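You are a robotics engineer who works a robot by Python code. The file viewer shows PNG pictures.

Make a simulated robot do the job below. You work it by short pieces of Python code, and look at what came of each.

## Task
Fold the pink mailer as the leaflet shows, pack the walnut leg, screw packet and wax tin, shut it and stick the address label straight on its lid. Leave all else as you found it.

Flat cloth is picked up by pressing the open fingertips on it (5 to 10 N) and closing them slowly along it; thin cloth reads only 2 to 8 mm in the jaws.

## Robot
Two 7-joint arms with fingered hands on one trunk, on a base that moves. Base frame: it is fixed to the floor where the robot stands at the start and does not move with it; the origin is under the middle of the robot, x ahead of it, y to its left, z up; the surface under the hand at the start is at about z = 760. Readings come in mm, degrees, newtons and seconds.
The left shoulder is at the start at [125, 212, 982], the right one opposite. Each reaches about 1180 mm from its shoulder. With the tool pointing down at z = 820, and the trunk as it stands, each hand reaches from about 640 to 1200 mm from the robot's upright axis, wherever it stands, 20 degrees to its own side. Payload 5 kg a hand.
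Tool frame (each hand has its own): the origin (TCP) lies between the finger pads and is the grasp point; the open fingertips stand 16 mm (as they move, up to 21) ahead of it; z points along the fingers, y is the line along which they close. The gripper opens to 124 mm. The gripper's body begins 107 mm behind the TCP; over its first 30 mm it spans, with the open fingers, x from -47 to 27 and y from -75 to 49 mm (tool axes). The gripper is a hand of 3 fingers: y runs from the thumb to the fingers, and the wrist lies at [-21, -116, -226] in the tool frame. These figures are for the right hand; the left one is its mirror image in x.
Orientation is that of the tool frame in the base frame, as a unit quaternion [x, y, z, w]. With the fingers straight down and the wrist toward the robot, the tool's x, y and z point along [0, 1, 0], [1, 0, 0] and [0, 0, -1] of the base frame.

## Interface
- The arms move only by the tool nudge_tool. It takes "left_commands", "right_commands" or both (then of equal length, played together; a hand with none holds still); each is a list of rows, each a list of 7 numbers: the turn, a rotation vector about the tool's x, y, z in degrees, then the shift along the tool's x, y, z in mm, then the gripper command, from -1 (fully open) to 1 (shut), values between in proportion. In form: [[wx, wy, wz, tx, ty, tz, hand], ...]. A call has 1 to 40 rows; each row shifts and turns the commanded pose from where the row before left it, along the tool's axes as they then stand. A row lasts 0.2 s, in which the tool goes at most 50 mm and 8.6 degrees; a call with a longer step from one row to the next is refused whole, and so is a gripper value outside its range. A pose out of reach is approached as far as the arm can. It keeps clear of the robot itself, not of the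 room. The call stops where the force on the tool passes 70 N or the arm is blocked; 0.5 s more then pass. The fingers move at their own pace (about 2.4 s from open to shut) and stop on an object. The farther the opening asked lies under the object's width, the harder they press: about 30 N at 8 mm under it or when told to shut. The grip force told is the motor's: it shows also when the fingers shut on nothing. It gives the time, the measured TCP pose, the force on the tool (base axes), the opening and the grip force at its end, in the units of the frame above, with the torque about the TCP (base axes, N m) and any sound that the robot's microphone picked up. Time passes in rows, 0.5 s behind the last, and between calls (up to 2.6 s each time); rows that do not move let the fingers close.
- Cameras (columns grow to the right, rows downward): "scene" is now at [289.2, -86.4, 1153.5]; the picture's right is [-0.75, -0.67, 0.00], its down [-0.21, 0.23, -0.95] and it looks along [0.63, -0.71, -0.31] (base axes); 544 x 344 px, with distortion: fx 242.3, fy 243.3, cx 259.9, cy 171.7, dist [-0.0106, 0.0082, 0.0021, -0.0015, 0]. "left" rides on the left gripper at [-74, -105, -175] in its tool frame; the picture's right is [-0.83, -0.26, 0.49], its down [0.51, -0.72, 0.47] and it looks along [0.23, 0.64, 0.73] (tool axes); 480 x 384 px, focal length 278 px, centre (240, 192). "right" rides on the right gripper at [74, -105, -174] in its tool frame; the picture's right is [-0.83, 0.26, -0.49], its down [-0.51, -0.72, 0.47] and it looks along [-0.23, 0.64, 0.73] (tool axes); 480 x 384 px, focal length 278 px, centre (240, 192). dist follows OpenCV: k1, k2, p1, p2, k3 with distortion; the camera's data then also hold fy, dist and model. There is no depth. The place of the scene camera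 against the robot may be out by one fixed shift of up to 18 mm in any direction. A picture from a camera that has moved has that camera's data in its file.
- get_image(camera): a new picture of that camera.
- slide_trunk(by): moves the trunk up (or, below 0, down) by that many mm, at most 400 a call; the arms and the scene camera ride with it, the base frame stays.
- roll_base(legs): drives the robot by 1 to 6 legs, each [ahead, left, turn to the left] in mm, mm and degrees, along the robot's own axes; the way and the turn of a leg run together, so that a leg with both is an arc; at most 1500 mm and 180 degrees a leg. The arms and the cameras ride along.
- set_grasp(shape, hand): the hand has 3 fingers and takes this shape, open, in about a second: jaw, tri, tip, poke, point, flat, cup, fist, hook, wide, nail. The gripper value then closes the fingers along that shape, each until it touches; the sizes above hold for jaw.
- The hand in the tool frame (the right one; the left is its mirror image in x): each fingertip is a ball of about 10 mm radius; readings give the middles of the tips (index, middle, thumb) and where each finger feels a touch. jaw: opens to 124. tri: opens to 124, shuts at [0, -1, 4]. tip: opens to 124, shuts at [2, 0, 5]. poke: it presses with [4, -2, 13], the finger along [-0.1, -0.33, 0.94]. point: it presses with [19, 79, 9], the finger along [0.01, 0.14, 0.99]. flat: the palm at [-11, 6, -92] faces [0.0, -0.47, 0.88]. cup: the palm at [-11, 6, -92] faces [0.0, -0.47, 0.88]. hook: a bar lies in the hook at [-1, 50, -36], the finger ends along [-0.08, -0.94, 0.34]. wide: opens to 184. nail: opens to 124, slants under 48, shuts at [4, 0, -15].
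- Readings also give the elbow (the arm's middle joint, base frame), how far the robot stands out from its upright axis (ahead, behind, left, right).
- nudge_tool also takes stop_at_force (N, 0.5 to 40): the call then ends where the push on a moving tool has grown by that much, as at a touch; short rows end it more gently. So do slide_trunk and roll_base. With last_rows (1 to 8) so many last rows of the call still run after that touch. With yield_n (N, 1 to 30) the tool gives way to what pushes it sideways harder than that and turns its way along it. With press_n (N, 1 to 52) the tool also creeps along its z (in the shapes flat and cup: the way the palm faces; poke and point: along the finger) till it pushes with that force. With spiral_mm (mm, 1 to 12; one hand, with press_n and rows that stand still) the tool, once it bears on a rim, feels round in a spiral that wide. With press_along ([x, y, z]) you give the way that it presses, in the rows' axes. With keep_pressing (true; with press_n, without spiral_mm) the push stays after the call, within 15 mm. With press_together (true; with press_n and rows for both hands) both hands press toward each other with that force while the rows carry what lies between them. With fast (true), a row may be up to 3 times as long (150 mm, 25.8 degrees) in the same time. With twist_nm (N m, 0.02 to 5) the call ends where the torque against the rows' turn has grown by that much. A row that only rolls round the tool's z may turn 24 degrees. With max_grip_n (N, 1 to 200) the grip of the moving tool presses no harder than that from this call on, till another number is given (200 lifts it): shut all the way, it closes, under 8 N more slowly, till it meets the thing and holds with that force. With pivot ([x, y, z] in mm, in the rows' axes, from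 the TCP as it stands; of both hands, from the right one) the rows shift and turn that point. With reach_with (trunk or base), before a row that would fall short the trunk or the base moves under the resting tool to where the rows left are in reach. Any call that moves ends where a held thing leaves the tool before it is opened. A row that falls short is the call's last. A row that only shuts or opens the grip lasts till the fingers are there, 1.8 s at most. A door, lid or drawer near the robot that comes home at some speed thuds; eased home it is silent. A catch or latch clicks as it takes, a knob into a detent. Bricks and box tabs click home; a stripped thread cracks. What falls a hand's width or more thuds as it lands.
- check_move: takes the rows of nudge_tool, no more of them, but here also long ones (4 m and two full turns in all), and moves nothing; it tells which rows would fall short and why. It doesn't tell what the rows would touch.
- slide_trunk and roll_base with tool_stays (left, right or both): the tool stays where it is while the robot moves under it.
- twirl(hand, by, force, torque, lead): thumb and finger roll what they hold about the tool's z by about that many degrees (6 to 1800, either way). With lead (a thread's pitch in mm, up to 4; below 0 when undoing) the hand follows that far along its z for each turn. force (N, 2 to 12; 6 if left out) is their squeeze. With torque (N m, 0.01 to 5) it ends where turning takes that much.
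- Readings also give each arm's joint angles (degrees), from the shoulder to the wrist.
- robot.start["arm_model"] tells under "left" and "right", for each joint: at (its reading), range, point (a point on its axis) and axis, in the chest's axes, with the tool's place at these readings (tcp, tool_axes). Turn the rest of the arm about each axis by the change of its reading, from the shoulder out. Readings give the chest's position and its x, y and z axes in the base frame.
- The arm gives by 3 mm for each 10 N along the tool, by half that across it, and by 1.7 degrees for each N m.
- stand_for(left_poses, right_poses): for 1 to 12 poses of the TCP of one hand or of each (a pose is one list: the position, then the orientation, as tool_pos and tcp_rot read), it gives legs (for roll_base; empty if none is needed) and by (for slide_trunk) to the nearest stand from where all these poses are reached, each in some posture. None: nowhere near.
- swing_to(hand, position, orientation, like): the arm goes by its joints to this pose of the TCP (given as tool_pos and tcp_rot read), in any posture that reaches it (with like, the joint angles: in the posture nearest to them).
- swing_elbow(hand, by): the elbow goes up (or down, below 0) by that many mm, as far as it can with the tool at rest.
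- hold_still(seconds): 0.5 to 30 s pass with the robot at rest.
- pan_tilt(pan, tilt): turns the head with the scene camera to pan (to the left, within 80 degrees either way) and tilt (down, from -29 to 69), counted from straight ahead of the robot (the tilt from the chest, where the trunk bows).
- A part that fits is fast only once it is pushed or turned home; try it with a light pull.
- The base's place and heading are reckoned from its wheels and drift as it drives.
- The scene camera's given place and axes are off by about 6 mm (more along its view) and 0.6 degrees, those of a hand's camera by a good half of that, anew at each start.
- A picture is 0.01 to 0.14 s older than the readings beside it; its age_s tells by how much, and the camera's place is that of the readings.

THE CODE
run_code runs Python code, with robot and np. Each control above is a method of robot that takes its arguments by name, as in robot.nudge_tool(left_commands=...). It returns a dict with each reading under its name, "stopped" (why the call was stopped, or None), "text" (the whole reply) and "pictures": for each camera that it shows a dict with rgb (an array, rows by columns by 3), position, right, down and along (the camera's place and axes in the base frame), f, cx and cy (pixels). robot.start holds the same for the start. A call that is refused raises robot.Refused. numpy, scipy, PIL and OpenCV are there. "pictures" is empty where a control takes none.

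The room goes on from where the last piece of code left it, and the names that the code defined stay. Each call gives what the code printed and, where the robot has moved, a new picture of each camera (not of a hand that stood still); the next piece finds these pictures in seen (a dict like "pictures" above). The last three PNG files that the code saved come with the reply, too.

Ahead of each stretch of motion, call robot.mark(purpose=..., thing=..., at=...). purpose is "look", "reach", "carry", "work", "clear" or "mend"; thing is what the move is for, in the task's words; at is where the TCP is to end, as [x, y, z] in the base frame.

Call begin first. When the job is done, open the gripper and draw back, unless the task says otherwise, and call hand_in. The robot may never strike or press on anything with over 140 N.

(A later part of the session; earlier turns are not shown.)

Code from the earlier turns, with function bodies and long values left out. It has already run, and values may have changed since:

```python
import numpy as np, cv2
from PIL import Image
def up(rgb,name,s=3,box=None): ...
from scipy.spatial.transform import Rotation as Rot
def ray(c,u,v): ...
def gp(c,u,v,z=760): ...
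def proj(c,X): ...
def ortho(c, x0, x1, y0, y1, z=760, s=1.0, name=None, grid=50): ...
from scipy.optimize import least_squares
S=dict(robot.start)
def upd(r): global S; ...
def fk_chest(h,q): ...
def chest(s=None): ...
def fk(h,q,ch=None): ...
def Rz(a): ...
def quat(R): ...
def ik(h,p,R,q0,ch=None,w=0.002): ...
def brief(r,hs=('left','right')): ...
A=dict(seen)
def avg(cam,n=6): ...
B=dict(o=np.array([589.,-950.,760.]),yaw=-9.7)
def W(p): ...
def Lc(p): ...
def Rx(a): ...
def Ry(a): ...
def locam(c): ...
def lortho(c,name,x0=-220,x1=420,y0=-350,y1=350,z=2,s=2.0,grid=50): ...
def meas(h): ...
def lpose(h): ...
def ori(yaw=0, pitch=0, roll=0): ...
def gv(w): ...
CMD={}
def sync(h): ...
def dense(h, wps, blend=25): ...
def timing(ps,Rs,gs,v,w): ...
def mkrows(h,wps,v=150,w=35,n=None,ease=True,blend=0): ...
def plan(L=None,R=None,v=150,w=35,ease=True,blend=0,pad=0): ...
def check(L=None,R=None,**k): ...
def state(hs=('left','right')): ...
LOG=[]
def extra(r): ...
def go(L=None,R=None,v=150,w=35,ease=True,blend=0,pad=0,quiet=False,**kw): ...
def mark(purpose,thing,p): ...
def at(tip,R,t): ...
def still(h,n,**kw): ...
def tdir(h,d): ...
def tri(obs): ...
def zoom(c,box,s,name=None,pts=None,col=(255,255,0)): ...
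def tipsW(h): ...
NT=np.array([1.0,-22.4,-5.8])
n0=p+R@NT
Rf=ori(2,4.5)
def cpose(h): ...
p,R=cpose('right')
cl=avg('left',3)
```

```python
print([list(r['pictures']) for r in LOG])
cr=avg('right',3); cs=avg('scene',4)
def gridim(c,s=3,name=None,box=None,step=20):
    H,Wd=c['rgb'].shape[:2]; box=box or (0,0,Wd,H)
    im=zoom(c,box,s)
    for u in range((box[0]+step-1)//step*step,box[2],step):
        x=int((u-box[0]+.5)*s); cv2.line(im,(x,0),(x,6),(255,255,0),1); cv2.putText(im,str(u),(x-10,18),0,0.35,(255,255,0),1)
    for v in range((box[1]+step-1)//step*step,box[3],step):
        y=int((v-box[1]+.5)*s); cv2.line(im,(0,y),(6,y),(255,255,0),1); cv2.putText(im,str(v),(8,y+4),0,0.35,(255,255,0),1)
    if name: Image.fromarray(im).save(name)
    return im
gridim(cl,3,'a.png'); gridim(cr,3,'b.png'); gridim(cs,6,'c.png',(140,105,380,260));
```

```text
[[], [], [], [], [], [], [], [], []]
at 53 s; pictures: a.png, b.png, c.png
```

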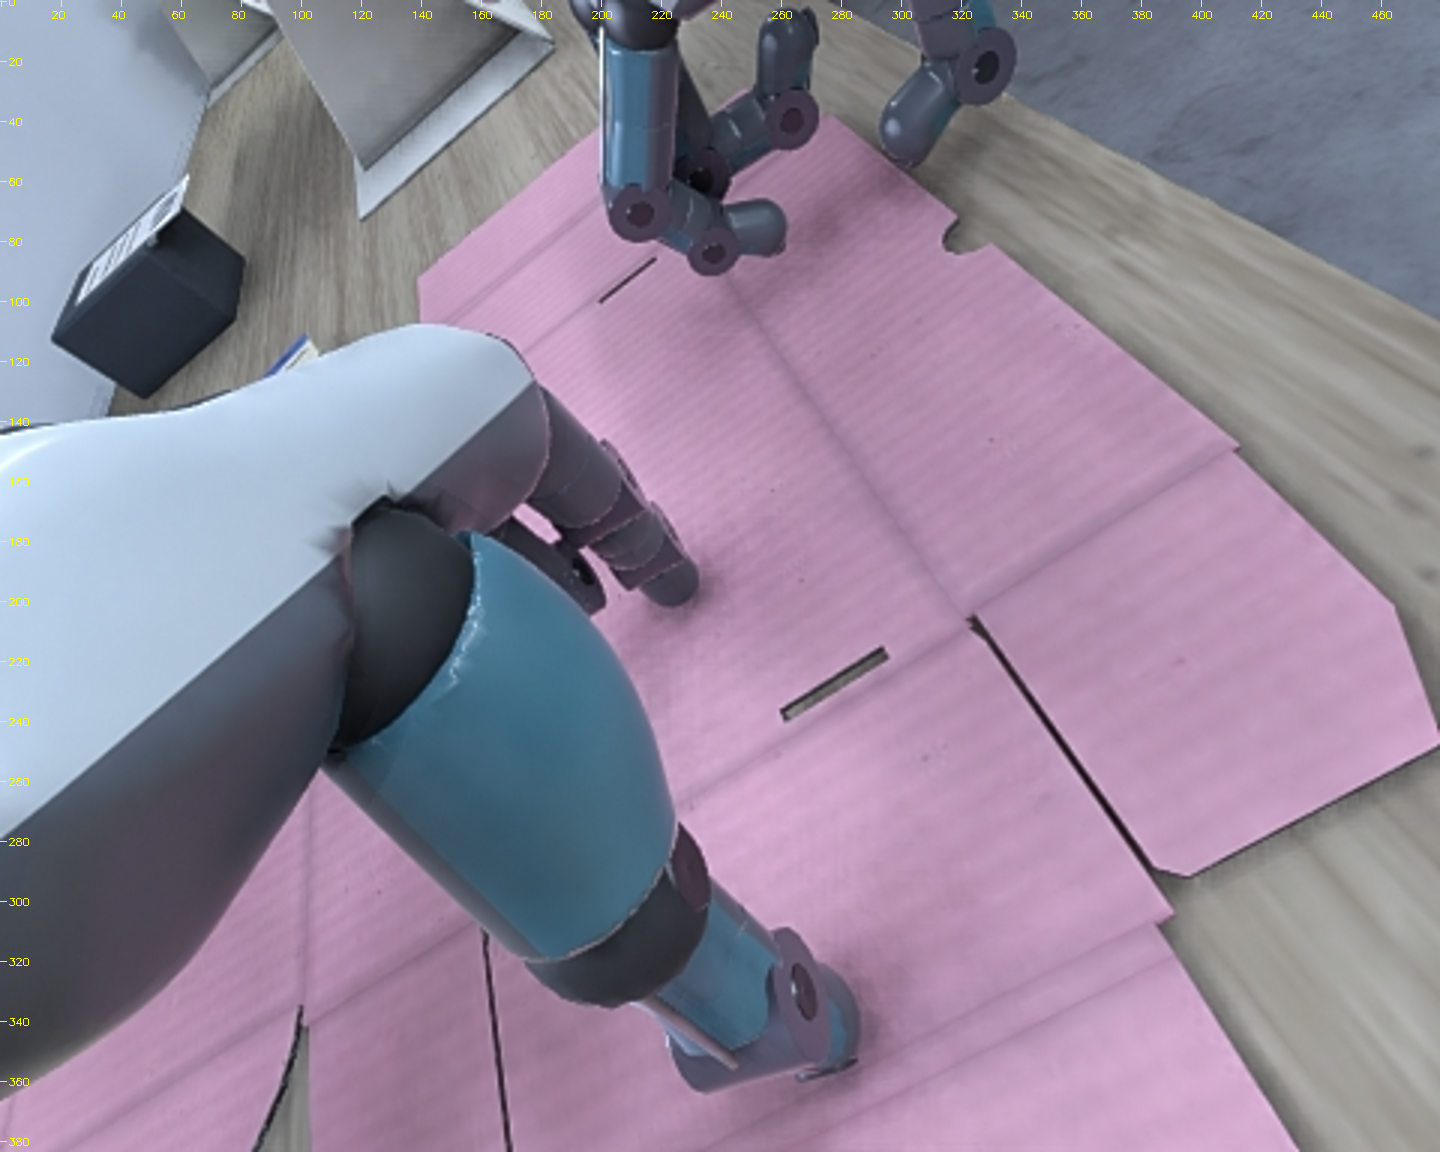

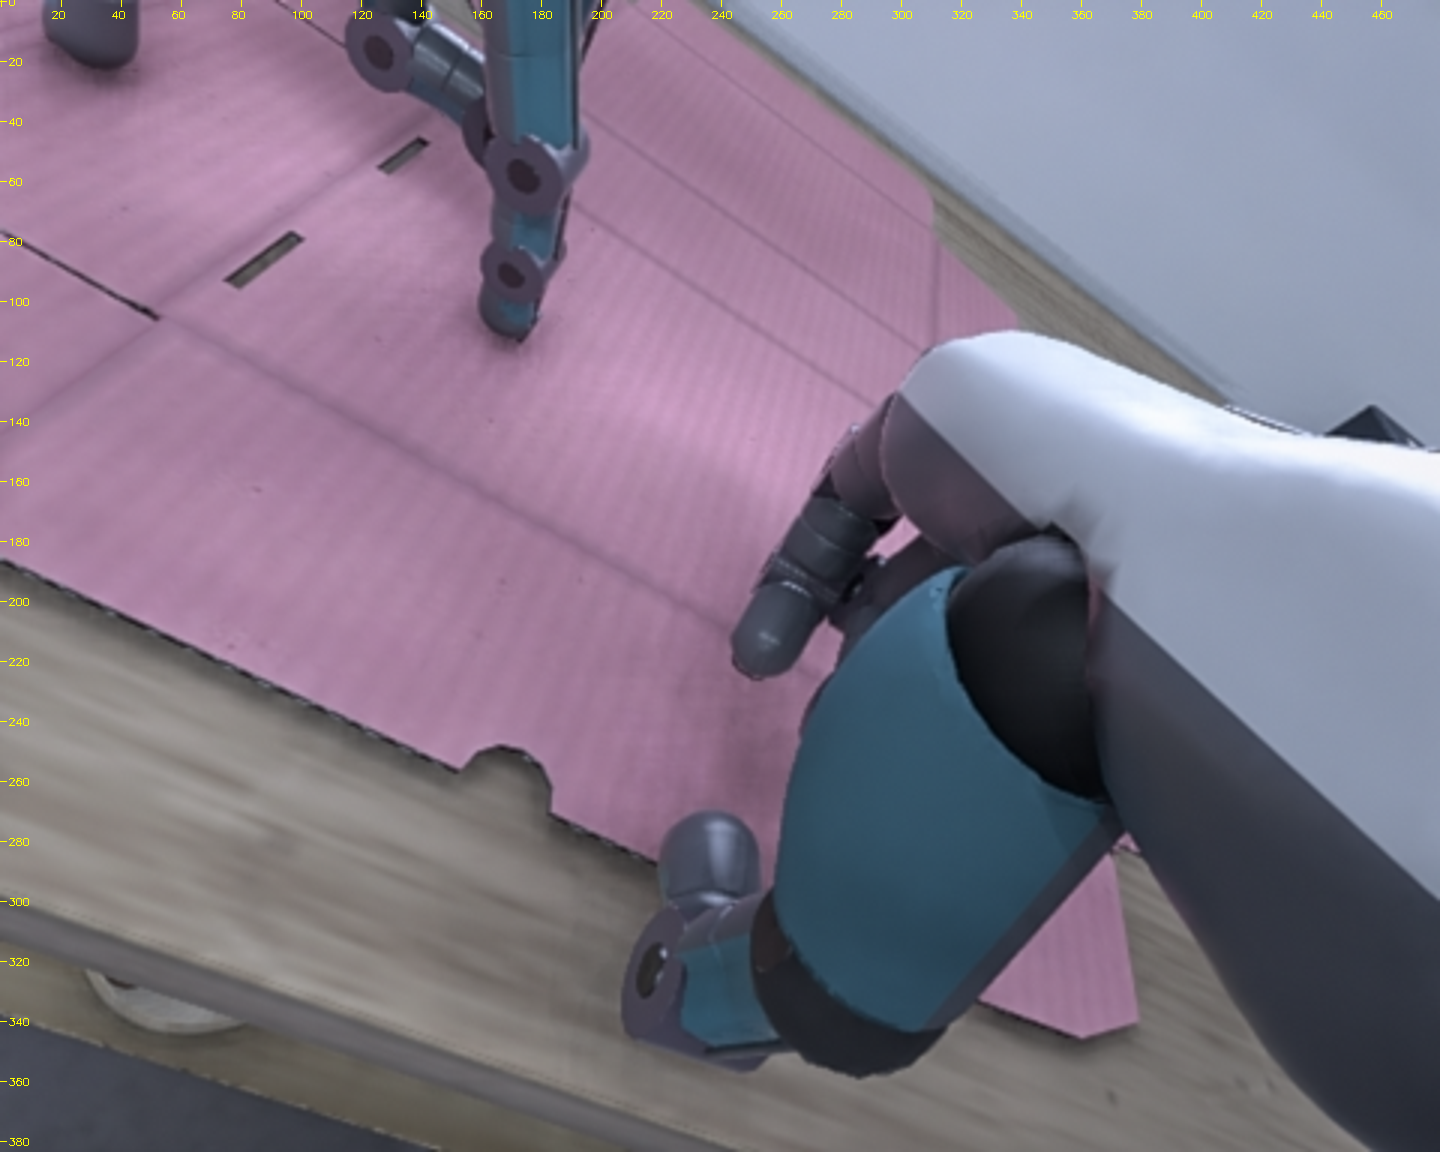

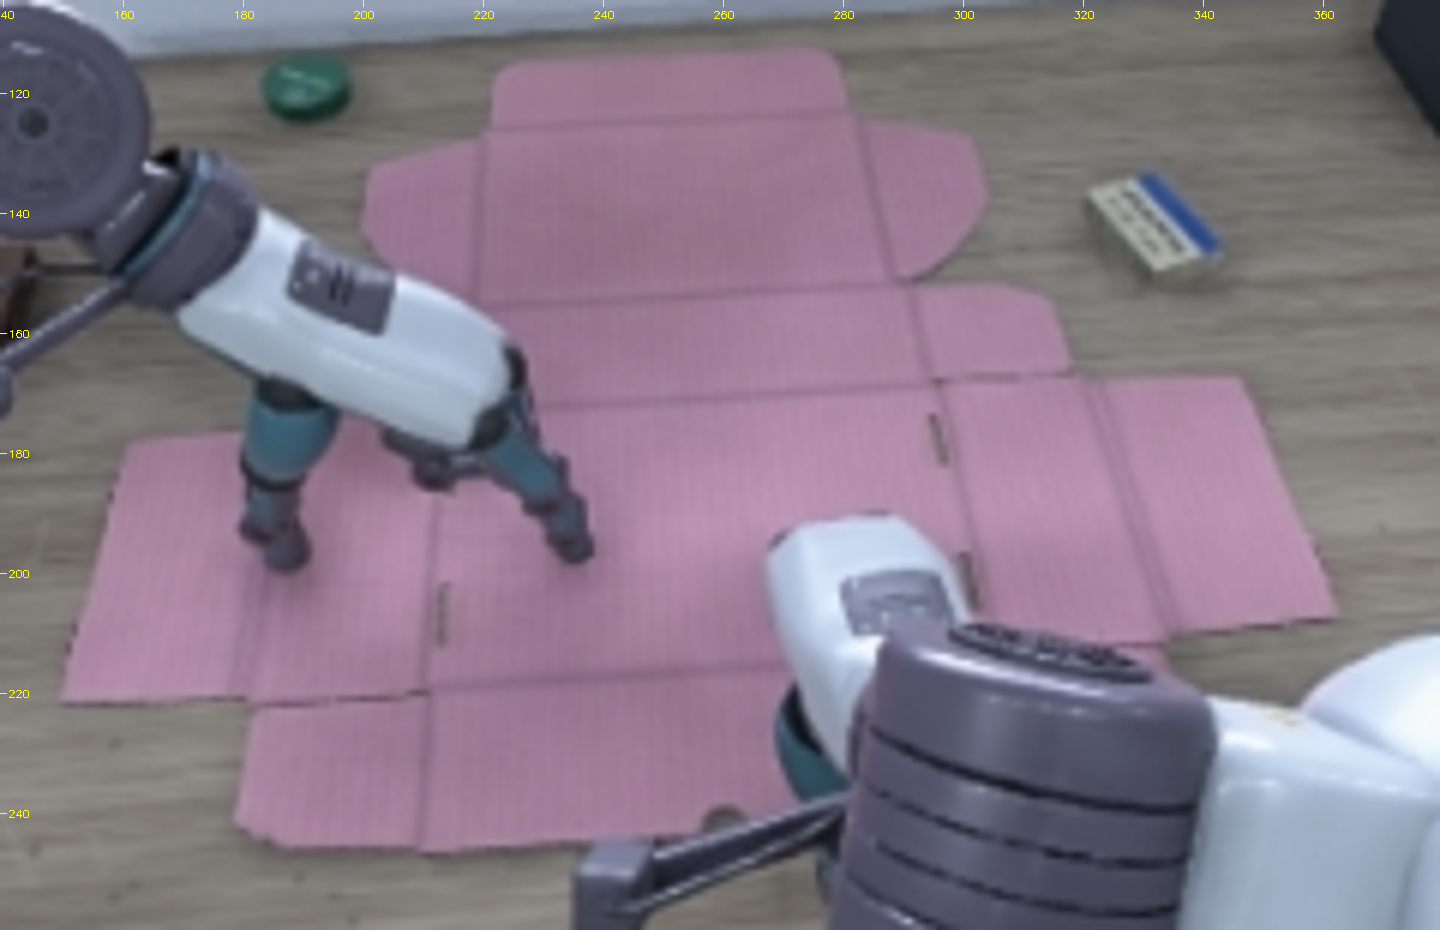

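```python
ZT=760.3
def corr(c,e):
    d=dict(c); Rm=np.array([c['right'],c['down'],c['along']]).T
    d['position']=np.array(c['position'])+Rm@np.array(e[:3]); Rn=Rm@Rot.from_rotvec(np.radians(e[3:6])).as_matrix()
    d['right'],d['down'],d['along']=Rn.T; return d
D0=dict(a=78.5,b=125,bw=122.5,hf=74.5,hb=75.5,hs=75.5,st=6.5,hi=73.5,ai=73.5,sy=119,sx=42,ear=74.5,ld=153,lw=115,du=65,dx=125,tk=68,nt=10.5)
def pts_flat(D,fw=0):
    a,b=D['a'],D['b'];t=2.0;o={}
    cf,sf=np.cos(np.radians(fw)),np.sin(np.radians(fw))
    for s,n in((1,'L'),(-1,'R')):
        o['slotF'+n]=(-D['sx'],s*D['sy'],t);o['slotB'+n]=(D['sx'],s*D['sy'],t)
        o['bF'+n]=(-a,s*(b-1),t);o['bB'+n]=(a,s*(b-1),t)
        o['oF'+n]=(-a+.5,s*(b+D['hs']),t);o['oB'+n]=(a-.5,s*(b+D['hs']),t)
        y=b+D['hs']+D['st']+D['hi']
        o['iF'+n]=(-D['ai'],s*y,t);o['iB'+n]=(D['ai'],s*y,t)
        o['fw'+n]=(-a-D['hf']*cf,s*D['bw'],t+D['hf']*sf);o['nt'+n]=(-a-D['hf']*cf,s*D['nt'],t+D['hf']*sf)
        o['lh'+n]=(a+D['hb'],s*(D['lw']+1),t);o['lf'+n]=(a+D['hb']+D['ld'],s*D['lw'],t)
        o['df'+n]=(a+D['hb']+D['dx'],s*(D['lw']+D['du']),t)
        o['eB'+n]=(a+1.5,s*(D['bw']+D['ear']),t)
    return o
def px(l,s,off=(0,0)): return {k:(v[0]/s-.5+off[0],v[1]/s-.5+off[1]) for k,v in l.items()}
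tl,tr=tipsW('left'),tipsW('right'); known={'Li':tl[0],'Lt':tl[2],'Ri':tr[0],'Rt':tr[2]}
OBS=[('left',cl,0,px(dict(slotFL=(834.5,684),bFL=(972,618),oFL=(1174,915),fwL=(1241,447),ntL=(991,243),ntR=(958,216),fwR=(832,116),slotFR=(627.5,279.5),iBR=(417,281),lhL=(302,1007),Rt=(908,130),Ri=(757,226),Li=(670,577)),3)),
('right',cr,0,px(dict(slotFL=(264.7,260),slotBL=(404.3,155.2),bFL=(158,318),ntL=(458,768),ntR=(551,815),Li=(507,310),Ri=(764,647),Rt=(710,860)),3)),
('scene',cs,0,px(dict(iFL=(62,700),iBL=(128,443),iBR=(1241,377),iFR=(1337,617),slotFL=(443,615),slotBR=(937,440),slotFR=(970,581),bFL=(428,692),bBR=(940,381),fwL=(420,851),lfL=(484,130),lfR=(859,115),lhR=(905,282),dfR=(972,137),dfL=(368,168),Li=(574,545),Lt=(286,550)),6,(140,105))),
('left',A['left'],1,px(dict(slotBR=(906.5,969),bBR=(884,878),oBR=(1033,814),iBR=(1211,747),eBR=(1015,815),lhR=(817,752),dfR=(843,535),lfR=(743,557),bBL=(487,1066),eBL=(388,1107)),3))]
keys=list(D0)
def unpack(x):
    E={'scene':x[0:6],'left':x[6:12],'right':x[12:18]}; return E,[x[18:21],x[21:24]],x[24],dict(zip(keys,x[25:]))
def res(x,show=False):
    E,po,fw,D=unpack(x); r=[]
    for cam,c_,ep,ob in OBS:
        M=pts_flat(D,fw if ep==0 else 0); cc=corr(c_,E[cam])
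        X=[known[k] if k in known else np.array([po[ep][0],po[ep][1],ZT])+Rz(po[ep][2])@np.array(M[k]) for k in ob]
        e=proj(cc,X)-np.array(list(ob.values()))
        if show: print(cam,{k:v.round(1).tolist() for k,v in zip(ob,e)})
        r+=list((e/np.array([[1.2 if k in known else 0.6] for k in ob])).ravel())
    r+=list(E['scene']/[10,10,10,.6,.6,.6])+list(E['left']/[3,3,3,.4,.4,.4])+list(E['right']/[3,3,3,.4,.4,.4])
    r+=[(D[k]-D0[k])/2.5 for k in keys]
    return np.array(r)
x0=np.r_[np.zeros(18),B['o'][:2],B['yaw'],B['o'][:2],B['yaw'],5,[D0[k] for k in keys]]
s=least_squares(res,x0,loss='soft_l1'); res(s.x,True)
E,po,fw,D=unpack(s.x); print({k:v.round(2) for k,v in E.items()},po,fw,{k:round(v,1) for k,v in D.items()},B)
```

```text
left {'slotFL': [0.1, 0.4], 'bFL': [-0.4, 0.2], 'oFL': [0.2, -0.2], 'fwL': [-0.2, -0.5], 'ntL': [0.6, 0.8], 'ntR': [0.0, 0.4], 'fwR': [-0.5, -0.6], 'slotFR': [0.1, 0.1], 'iBR': [0.2, -0.8], 'lhL': [-0.3, 0.1], 'Rt': [0.3, -1.4], 'Ri': [1.1, 1.3], 'Li': [-1.0, -0.4]}
right {'slotFL': [0.3, 0.1], 'slotBL': [-0.2, 0.4], 'bFL': [-0.2, -0.3], 'ntL': [-0.0, 0.6], 'ntR': [0.1, -0.5], 'Li': [0.8, -1.1], 'Ri': [-0.7, -2.5], 'Rt': [0.0, 0.7]}
scene {'iFL': [-0.1, 0.1], 'iBL': [0.3, -0.5], 'iBR': [-0.3, -0.1], 'iFR': [0.5, 0.0], 'slotFL': [0.1, 0.0], 'slotBR': [0.4, 0.1], 'slotFR': [0.2, 0.1], 'bFL': [-0.1, -0.1], 'bBR': [-0.7, 0.3], 'fwL': [-0.3, 0.3], 'lfL': [-0.2, 0.3], 'lfR': [-0.0, -0.2], 'lhR': [-1.2, 0.2], 'dfR': [0.0, -0.1], 'dfL': [0.5, -0.3], 'Li': [0.0, -0.7], 'Lt': [0.7, -0.1]}
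left {'slotBR': [-0.3, -0.5], 'bBR': [-0.5, 1.1], 'oBR': [-0.1, -0.5], 'iBR': [-0.1, 0.1], 'eBR': [0.7, -0.0], 'lhR': [0.3, 0.9], 'dfR': [0.1, -0.1], 'lfR': [-0.2, -0.2], 'bBL': [-0.2, -0.0], 'eBL': [1.2, 0.1]}
{'scene': array([-1.16,  4.74, -7.76, -0.23,  0.09,  0.54]), 'left': array([-0.4 ,  3.5 , -5.09,  0.18, -0.05,  0.1 ]), 'right': array([ 2.24, -3.47,  1.55, -0.04,  0.13, -0.16])} [array([ 597.66052446, -946.10045314,   -6.08686016]), array([ 581.85313541, -944.83740022,  -10.71978193])] 0.5143510887632793 {'a': np.float64(80.8), 'b': np.float64(125.7), 'bw': np.float64(123.6), 'hf': np.float64(73.5), 'hb': np.float64(74.7), 'hs': np.float64(77.0), 'st': np.float64(6.2), 'hi': np.float64(73.2), 'ai': np.float64(73.6), 'sy': np.float64(120.1), 'sx': np.float64(42.2), 'ear': np.float64(72.2), 'ld': np.float64(151.4), 'lw': np.float64(115.6), 'du': np.float64(65.5), 'dx': np.float64(123.7), 'tk': np.float64(68.0), 'nt': np.float64(11.5)} {'o': array([ 579.39569938, -946.836551  ,  760.        ]), 'yaw': -9.7}
at 53 s; pictures: none, as the robot has not moved
```

```python
CAL=E; DIM=D
def cam(name,n=3):
    return corr(avg(name,n),CAL[name])
zoom(cr,(90,200,400,384),5,'a.png'); zoom(cl,(330,130,480,384),5,'b.png'); zoom(cs,(140,205,280,255),10,'c.png');
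```

```text
at 53 s; pictures: a.png, b.png, c.png
```

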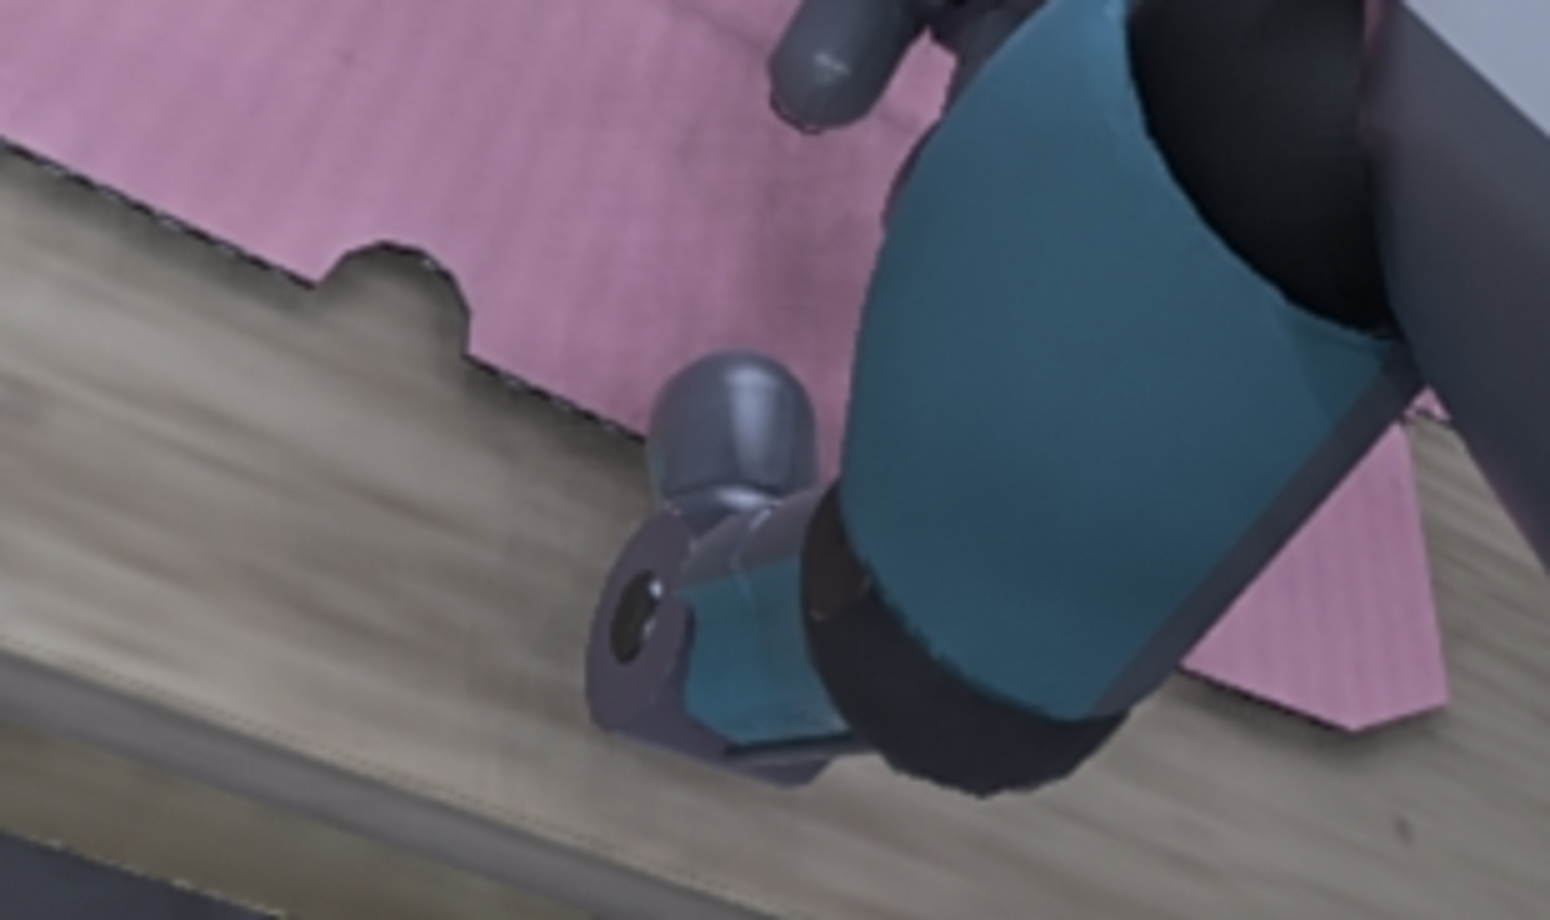

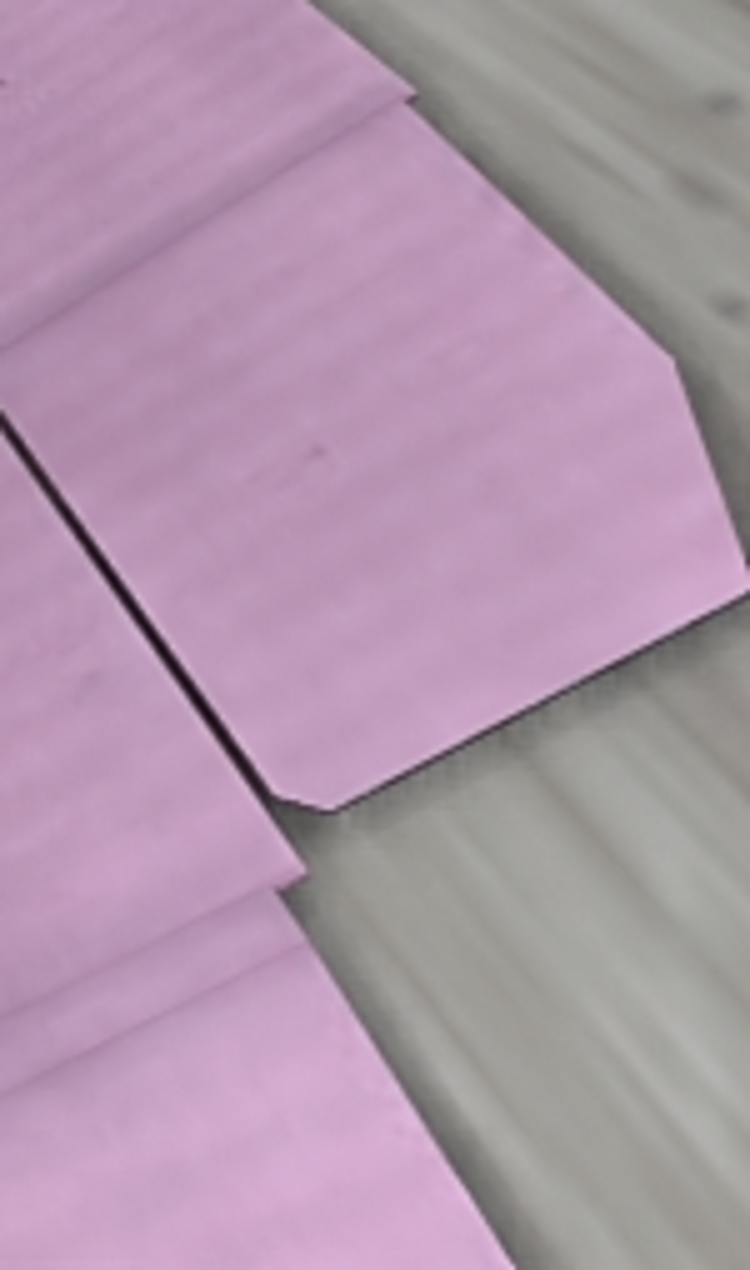

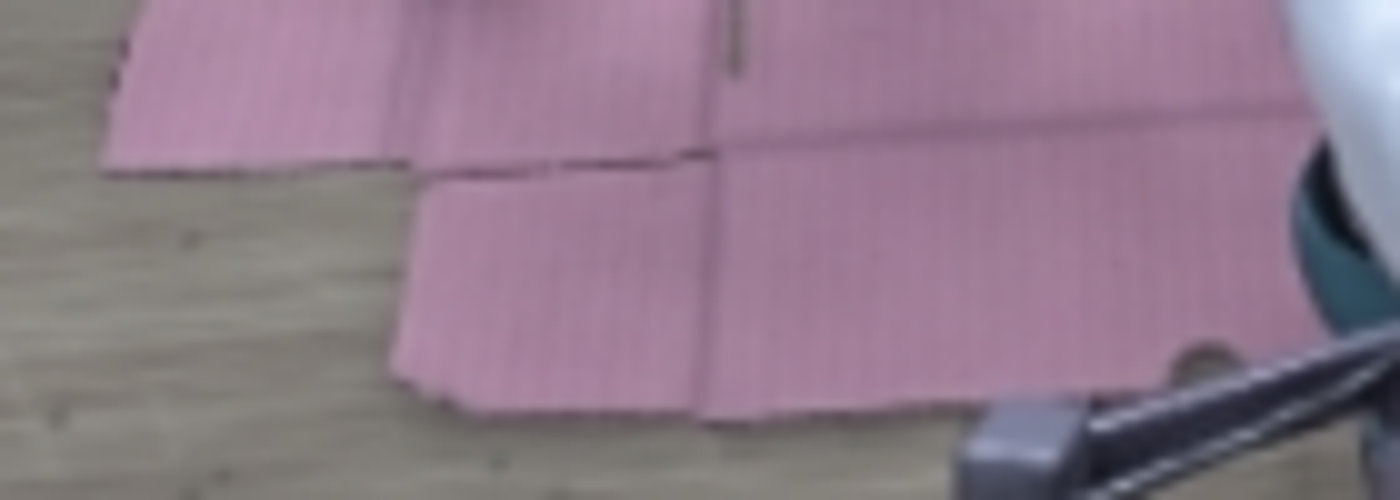

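```python
B['o']=np.array([597.7,-946.1,760.3]); B['yaw']=-6.1
mark('work','pink mailer',lpose('left')[0])
still('left',5,press_n=14,keep_pressing=True)
p,R=lpose('right'); n0=p+R@NT; print('nail',n0)
Rf=ori(0,8)
mark('mend','pink mailer front wall',at([-150,n0[1],0],Rf,NT))
go(R=[(at([-161,n0[1],10],Rf,NT),Rf),(at([-161,n0[1],-0.3],Rf,NT),Rf)],v=25,w=15,pad=3)
p,R=lpose('right'); print('nail',p+R@NT)
```

```text
t 54.2 stopped None
left: p=[-8.9, 121.8, 15.3] z=[0.0, -0.01, -1.0] y=[-0.06, -1.0, 0.01] F=[1.8, -0.5, 13.7] w=102.7 gf=0.1
   tips=[[-12.9, 60.8, 10.0], [3.8, 125.3, 72.9], [-9.2, 190.0, 12.3]] J=[76, 48, -53, 107, 89, -70, -45] el=[-285.0, 561.0, 192.0]
  >> left_mean force: [2.06, -1.84, 13.18]
  >> left_still pressing with: 14
  >> left_touch: [[-3.7, 68.3, 14.2], -, [-3.6, -74.8, 12.1]]
  >> right_mean force: [0.05, -0.01, -0.22]
  >> left joints allow a turn about the tool's z of: [150.0, -130.0]
nail [-150.21485512  -45.22932763   14.14074357]
right err [0.5 0.8 1.2] ang 0.1
t 56.8 stopped None
right: p=[-137.5, -45.5, -1.7] z=[0.14, -0.0, -0.99] y=[0.99, 0.0, 0.14] F=[-0.0, -1.8, 3.1] w=39.6 gf=0.1
   tips=[[-109.8, -40.9, 16.2], [-149.7, -58.7, 52.7], [-170.6, -43.7, 10.2]] J=[71, 43, -75, 139, 5, -94, 77] el=[-359.0, -498.0, 138.0]
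  >> left_mean force: [1.8, -1.42, 13.31]
  >> left_still pressing with: 14
  >> left_touch: [[-3.4, 68.4, 14.0], -, [-3.6, -74.9, 12.0]]
  >> right_mean force: [0.15, -0.3, 1.69]
  >> right_touch: [-, -, [1.9, -32.4, -6.1]]
  >> right joints allow a turn about the tool's z of: [20.0, -310.0]
nail [-160.53400581  -44.47151216    0.94072968]
at 57 s; pictures: scene, right
```

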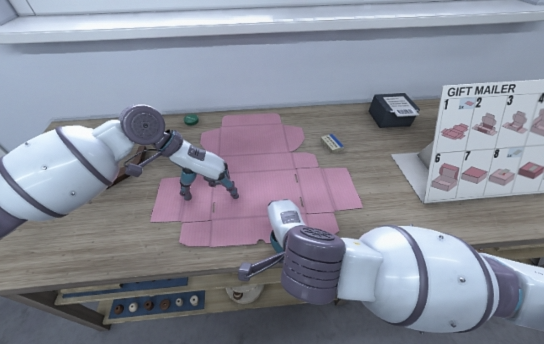

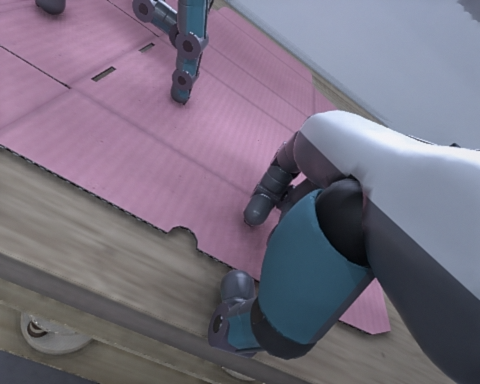

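```python
p,R=cpose('right')
mark('work','pink mailer front wall',p+[13,0,0])
go(R=[(p+[14,0,0.3],)],v=10,ease=False,stop_at_force=3.5)
p,R=lpose('right'); print('nail',p+R@NT)
cl=cam('left'); zoom(cl,(240,0,440,170),6,'a.png'); cr=cam('right'); zoom(cr,(90,180,400,384),5,'b.png');
```

```text
right err [-6.3  1.1  1.5] ang 0.3
t 59.0 stopped stopped in row 7 (right hand): the force on the tool changed by as much as was asked; the commanded pose now lies on the row's line, as far along as the tool got
right: p=[-130.3, -45.1, -1.1] z=[0.13, 0.0, -0.99] y=[0.99, -0.0, 0.13] F=[-1.3, 1.1, 2.8] w=39.6 gf=0.0
   tips=[[-102.5, -40.5, 16.7], [-142.2, -58.6, 53.3], [-163.7, -41.8, 10.8]] J=[72, 42, -75, 138, 6, -93, 77] el=[-353.0, -500.0, 142.0]
  >> left_still pressing with: 14
  >> left_touch: [[-4.4, 66.9, 14.1], -, [-4.2, -75.0, 12.1]]
  >> right_touch: [-, -, [2.4, -29.7, -5.8]]
  >> right joints allow a turn about the tool's z of: [20.0, -300.0]
  >> stopped in row 7 (right hand): the force on the tool changed by as much as was asked; the commanded pose now lies on the row's line, as far along as the tool got
nail [-153.32054832  -44.12126653    1.64701721]
at 60 s; pictures: scene, right, a.png, b.png
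```

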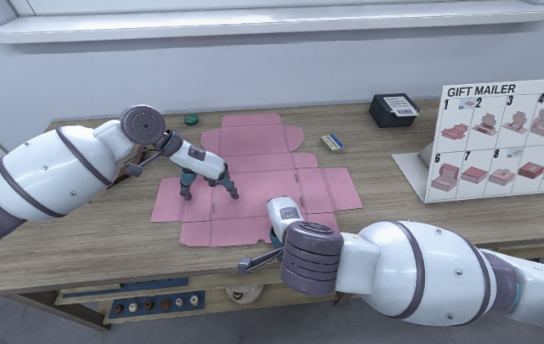

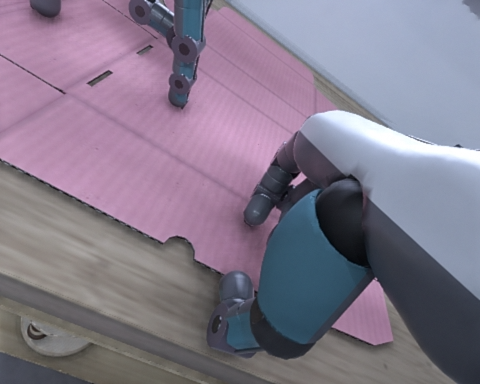

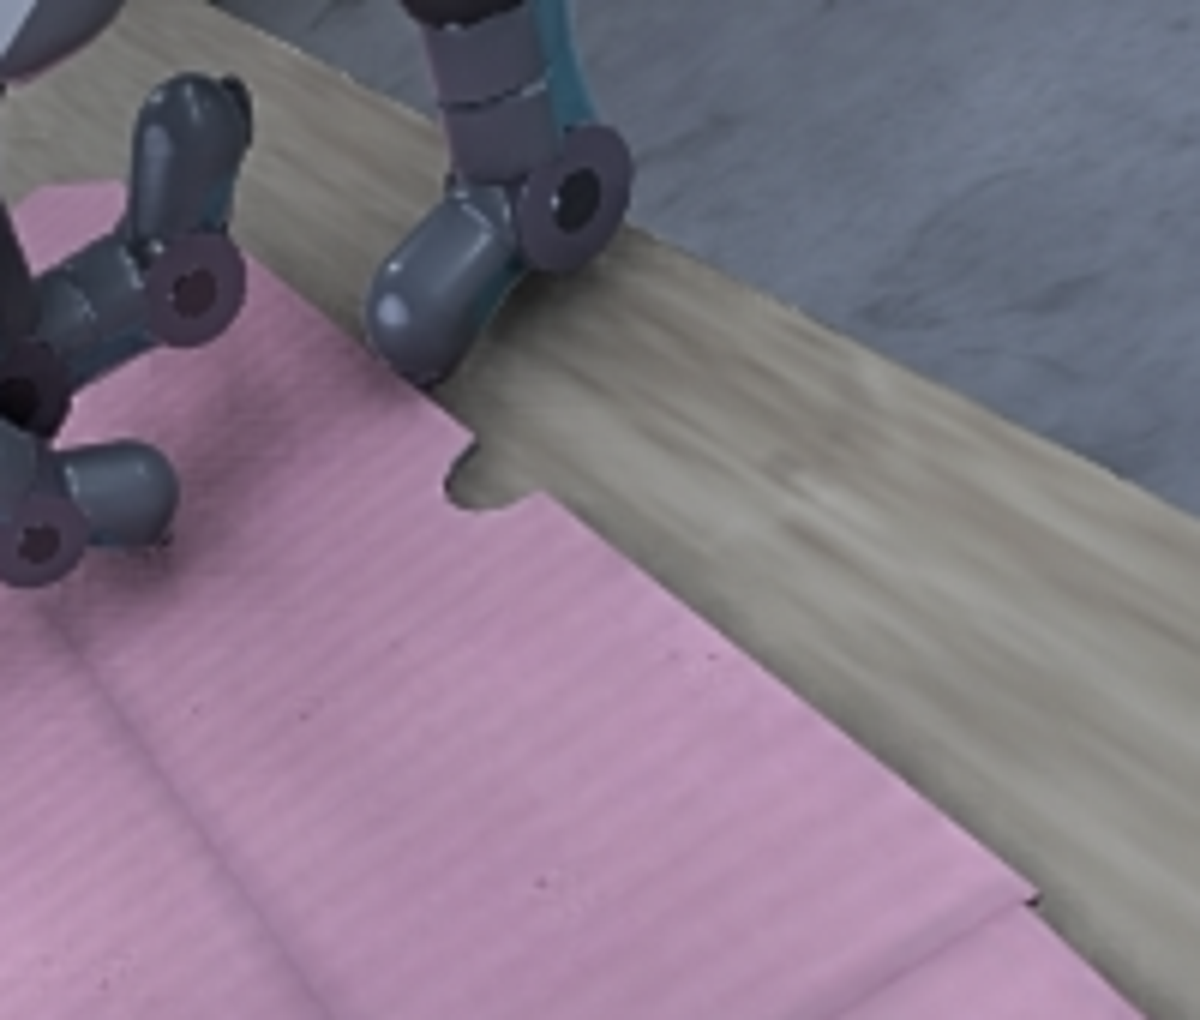

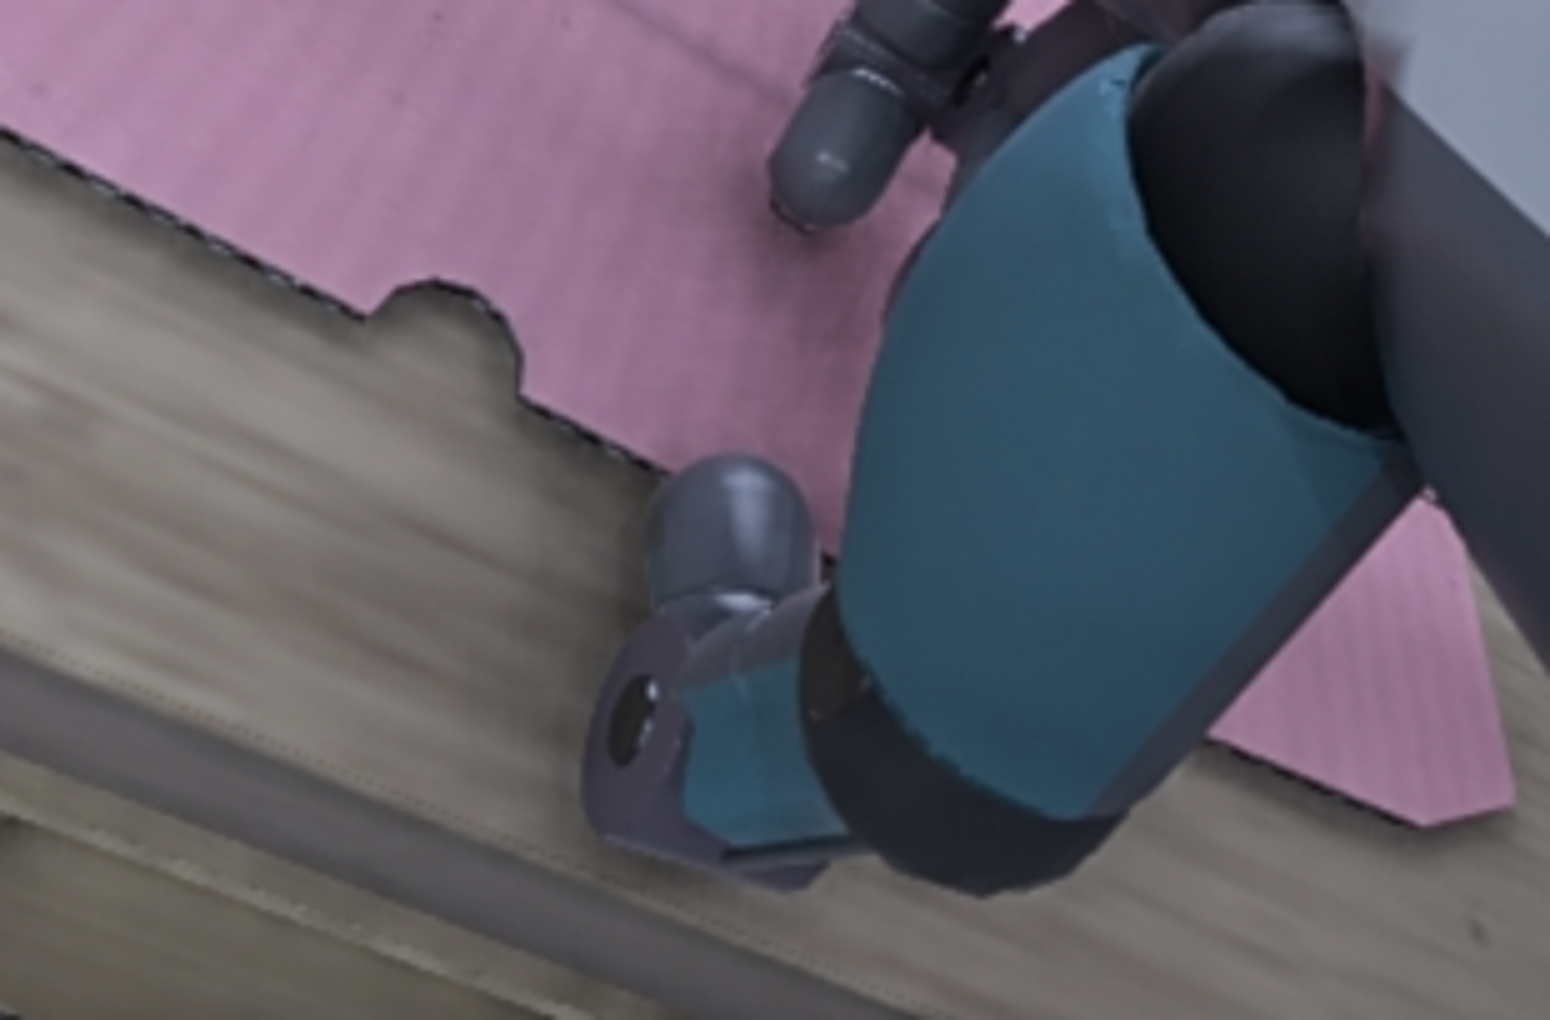

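```python
p,R=lpose('right')
mark('mend','pink mailer front wall',p+[-2,0,26])
go(R=[(p+[-6,0,8],),(p+[-4,0,26],ori(0,10),gv(56))],v=40,pad=5)
print(S['right_fingertips'])
cl=cam('left'); zoom(cl,(190,0,400,120),7,'a.png'); cr=cam('right'); zoom(cr,(140,150,340,384),4,'b.png');
```

```text
right err [ 1.2  0.1 -1.1] ang 0.5
t 62.6 stopped None
right: p=[-133.2, -45.0, 23.8] z=[0.18, -0.0, -0.98] y=[0.98, -0.0, 0.18] F=[-0.1, 0.6, 0.2] w=56.0 gf=0.1
   tips=[[-97.8, -43.3, 39.3], [-147.7, -58.2, 77.6], [-172.6, -42.4, 26.4]] J=[72, 42, -74, 141, 4, -96, 77] el=[-353.0, -495.0, 141.0]
  >> left_mean force: [1.66, -0.71, 13.75]
  >> left_still pressing with: 14
  >> left_touch: [[-4.5, 68.2, 14.2], -, [-4.1, -75.0, 11.7]]
  >> right_mean force: [0.16, 0.07, 0.01]
  >> right joints allow a turn about the tool's z of: [20.0, -310.0]
[[1.8, 37.6, -8.9], [-13.3, -4.5, -55.5], [2.4, -38.3, -9.7]]
at 64 s; pictures: scene, right, a.png, b.png
```

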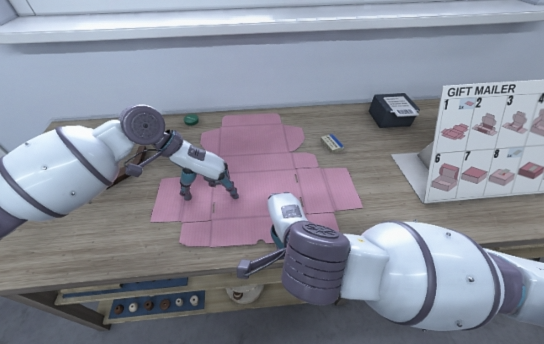

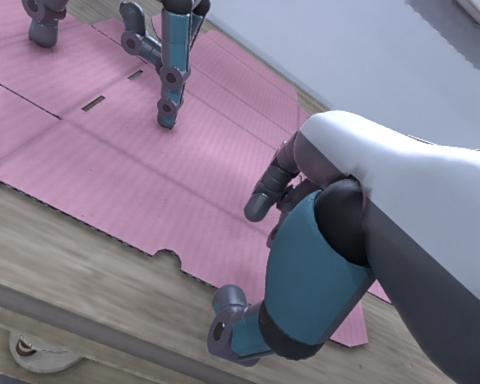

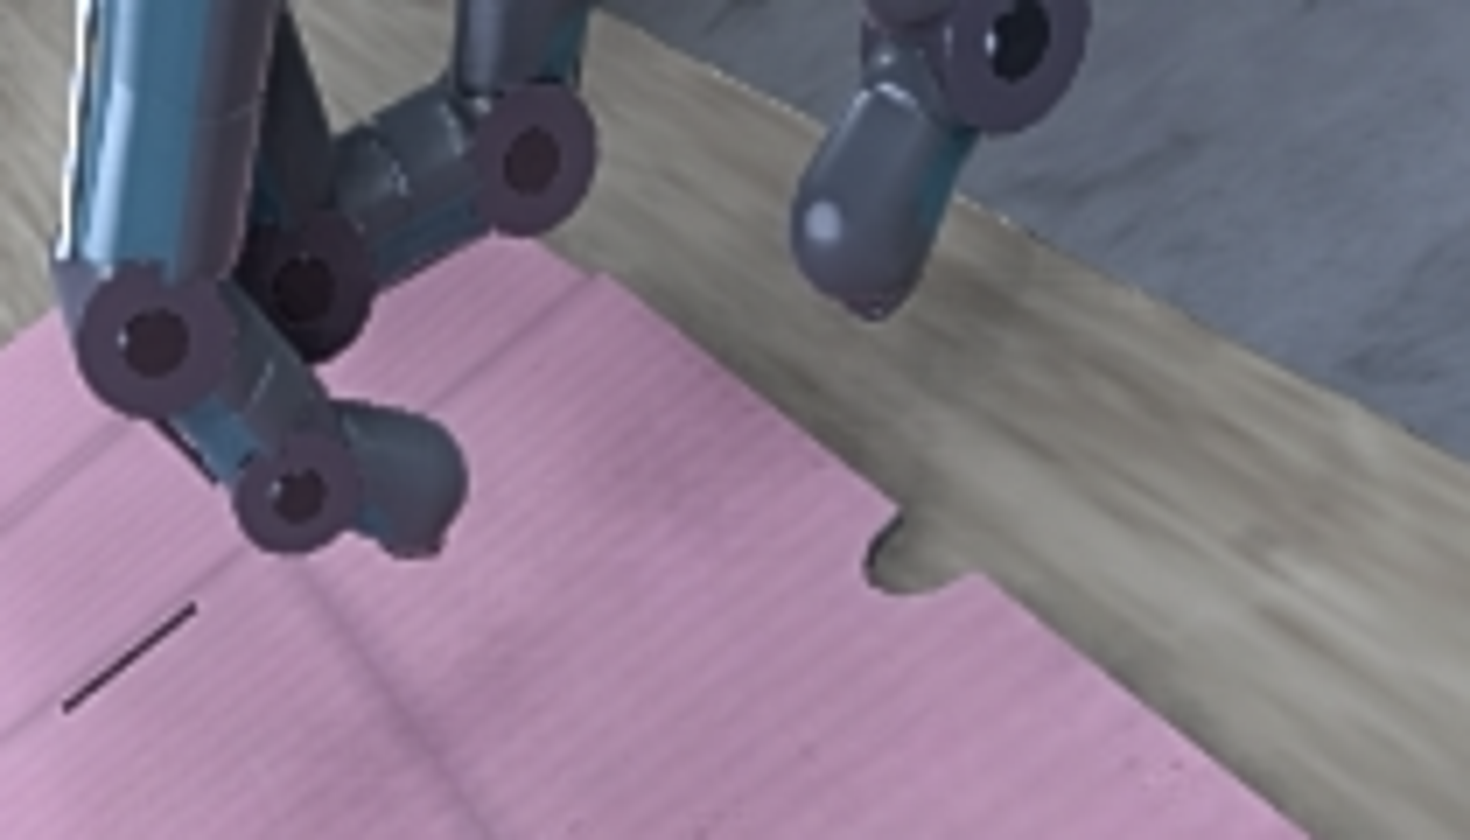

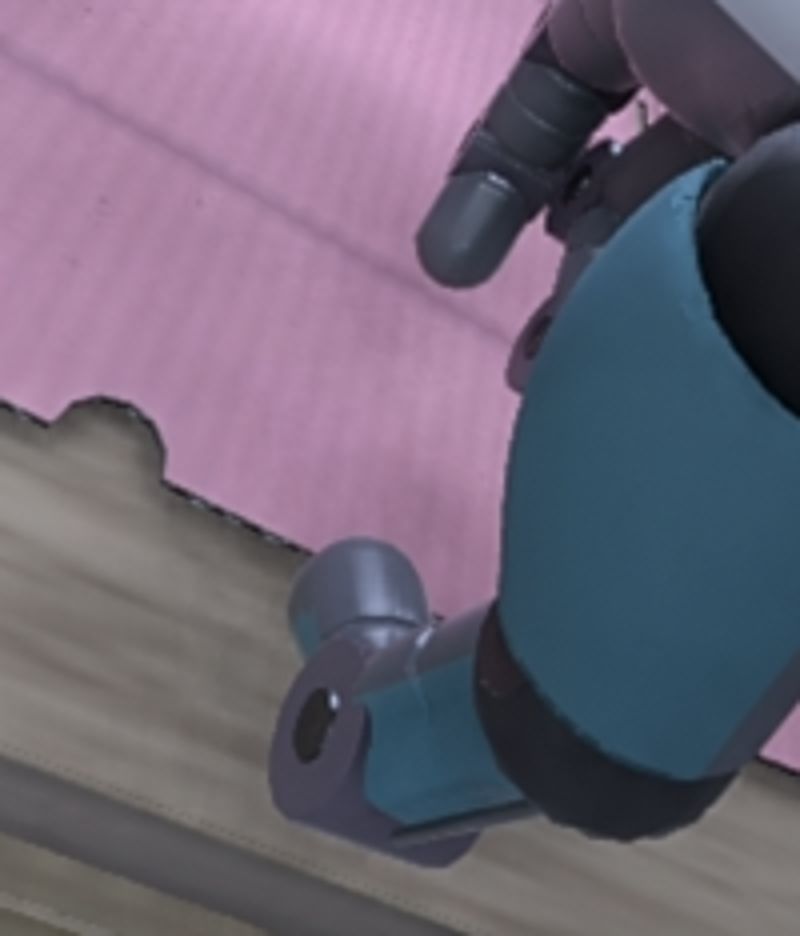

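```python
T56=np.array([2.4,-38.3,-9.7]); Rf=ori(0,10)
mark('mend','pink mailer front wall',at([-155,-43,11],Rf,T56))
go(R=[(at([-167,-43,20],Rf,T56),Rf),(at([-167,-43,10.8],Rf,T56),Rf)],v=20,pad=3)
```

```text
right err [ 0.6 -1.9  0. ] ang 0.4
t 65.9 stopped None
right: p=[-127.0, -47.3, 7.9] z=[0.18, -0.0, -0.98] y=[0.98, -0.01, 0.18] F=[0.3, 1.0, 6.7] w=55.8 gf=0.0
   tips=[[-91.6, -45.6, 23.3], [-141.4, -60.4, 61.7], [-166.4, -44.6, 10.6]] J=[71, 43, -75, 139, 4, -94, 77] el=[-355.0, -498.0, 142.0]
  >> left_mean force: [1.88, 0.48, 13.68]
  >> left_still pressing with: 14
  >> left_touch: [[-3.9, 69.4, 14.1], -, [-4.1, -73.9, 12.0]]
  >> right_mean force: [-0.38, 0.32, 5.93]
  >> right_touch: [-, -, [-2.3, -34.1, 2.7]]
  >> right joints allow a turn about the tool's z of: [90.0, -310.0]
at 66 s; pictures: scene, right
```

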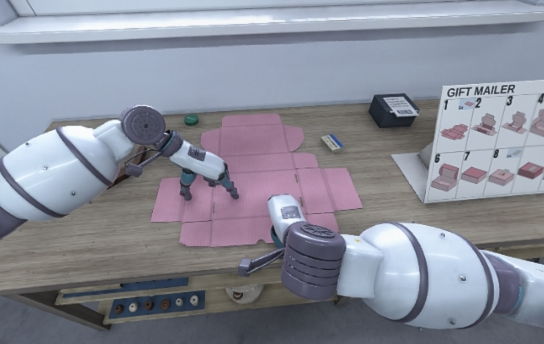

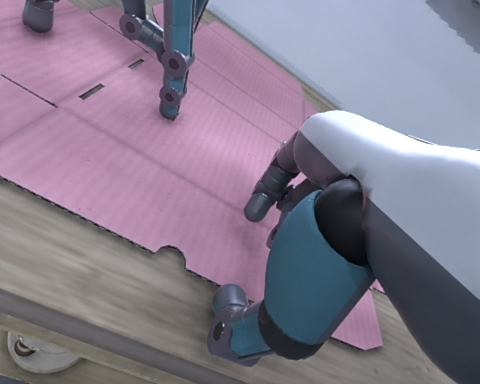

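```python
p,R=cpose('right')
mark('work','pink mailer front wall',p+[12,0,0.6])
go(R=[(p+[2,0,0.6],),(p+[12,0,0.6],)],v=10,ease=False,pad=3)
print(S['right_fingertips'])
cl=cam('left'); zoom(cl,(240,0,400,120),9,'a.png');
```

```text
right err [-2.   0.   0.1] ang 0.2
t 68.6 stopped None
right: p=[-117.6, -45.4, 8.6] z=[0.17, -0.0, -0.98] y=[0.98, -0.0, 0.17] F=[-6.6, 0.1, 5.0] w=55.9 gf=0.1
   tips=[[-82.2, -43.6, 23.9], [-131.8, -58.5, 62.5], [-158.8, -42.8, 12.2]] J=[72, 42, -74, 138, 5, -93, 77] el=[-352.0, -497.0, 144.0]
  >> left_mean force: [2.3, 0.7, 13.63]
  >> left_still pressing with: 14
  >> left_touch: [[-3.9, 69.0, 14.4], -, [-4.0, -75.0, 12.4]]
  >> right_mean force: [-7.29, 0.19, 7.16]
  >> right_touch: [-, -, [-1.5, -34.8, 3.0]]
  >> right joints allow a turn about the tool's z of: [30.0, -300.0]
[[1.8, 37.6, -8.9], [-13.3, -4.5, -55.5], [2.4, -39.9, -10.8]]
at 69 s; pictures: scene, right, a.png
```

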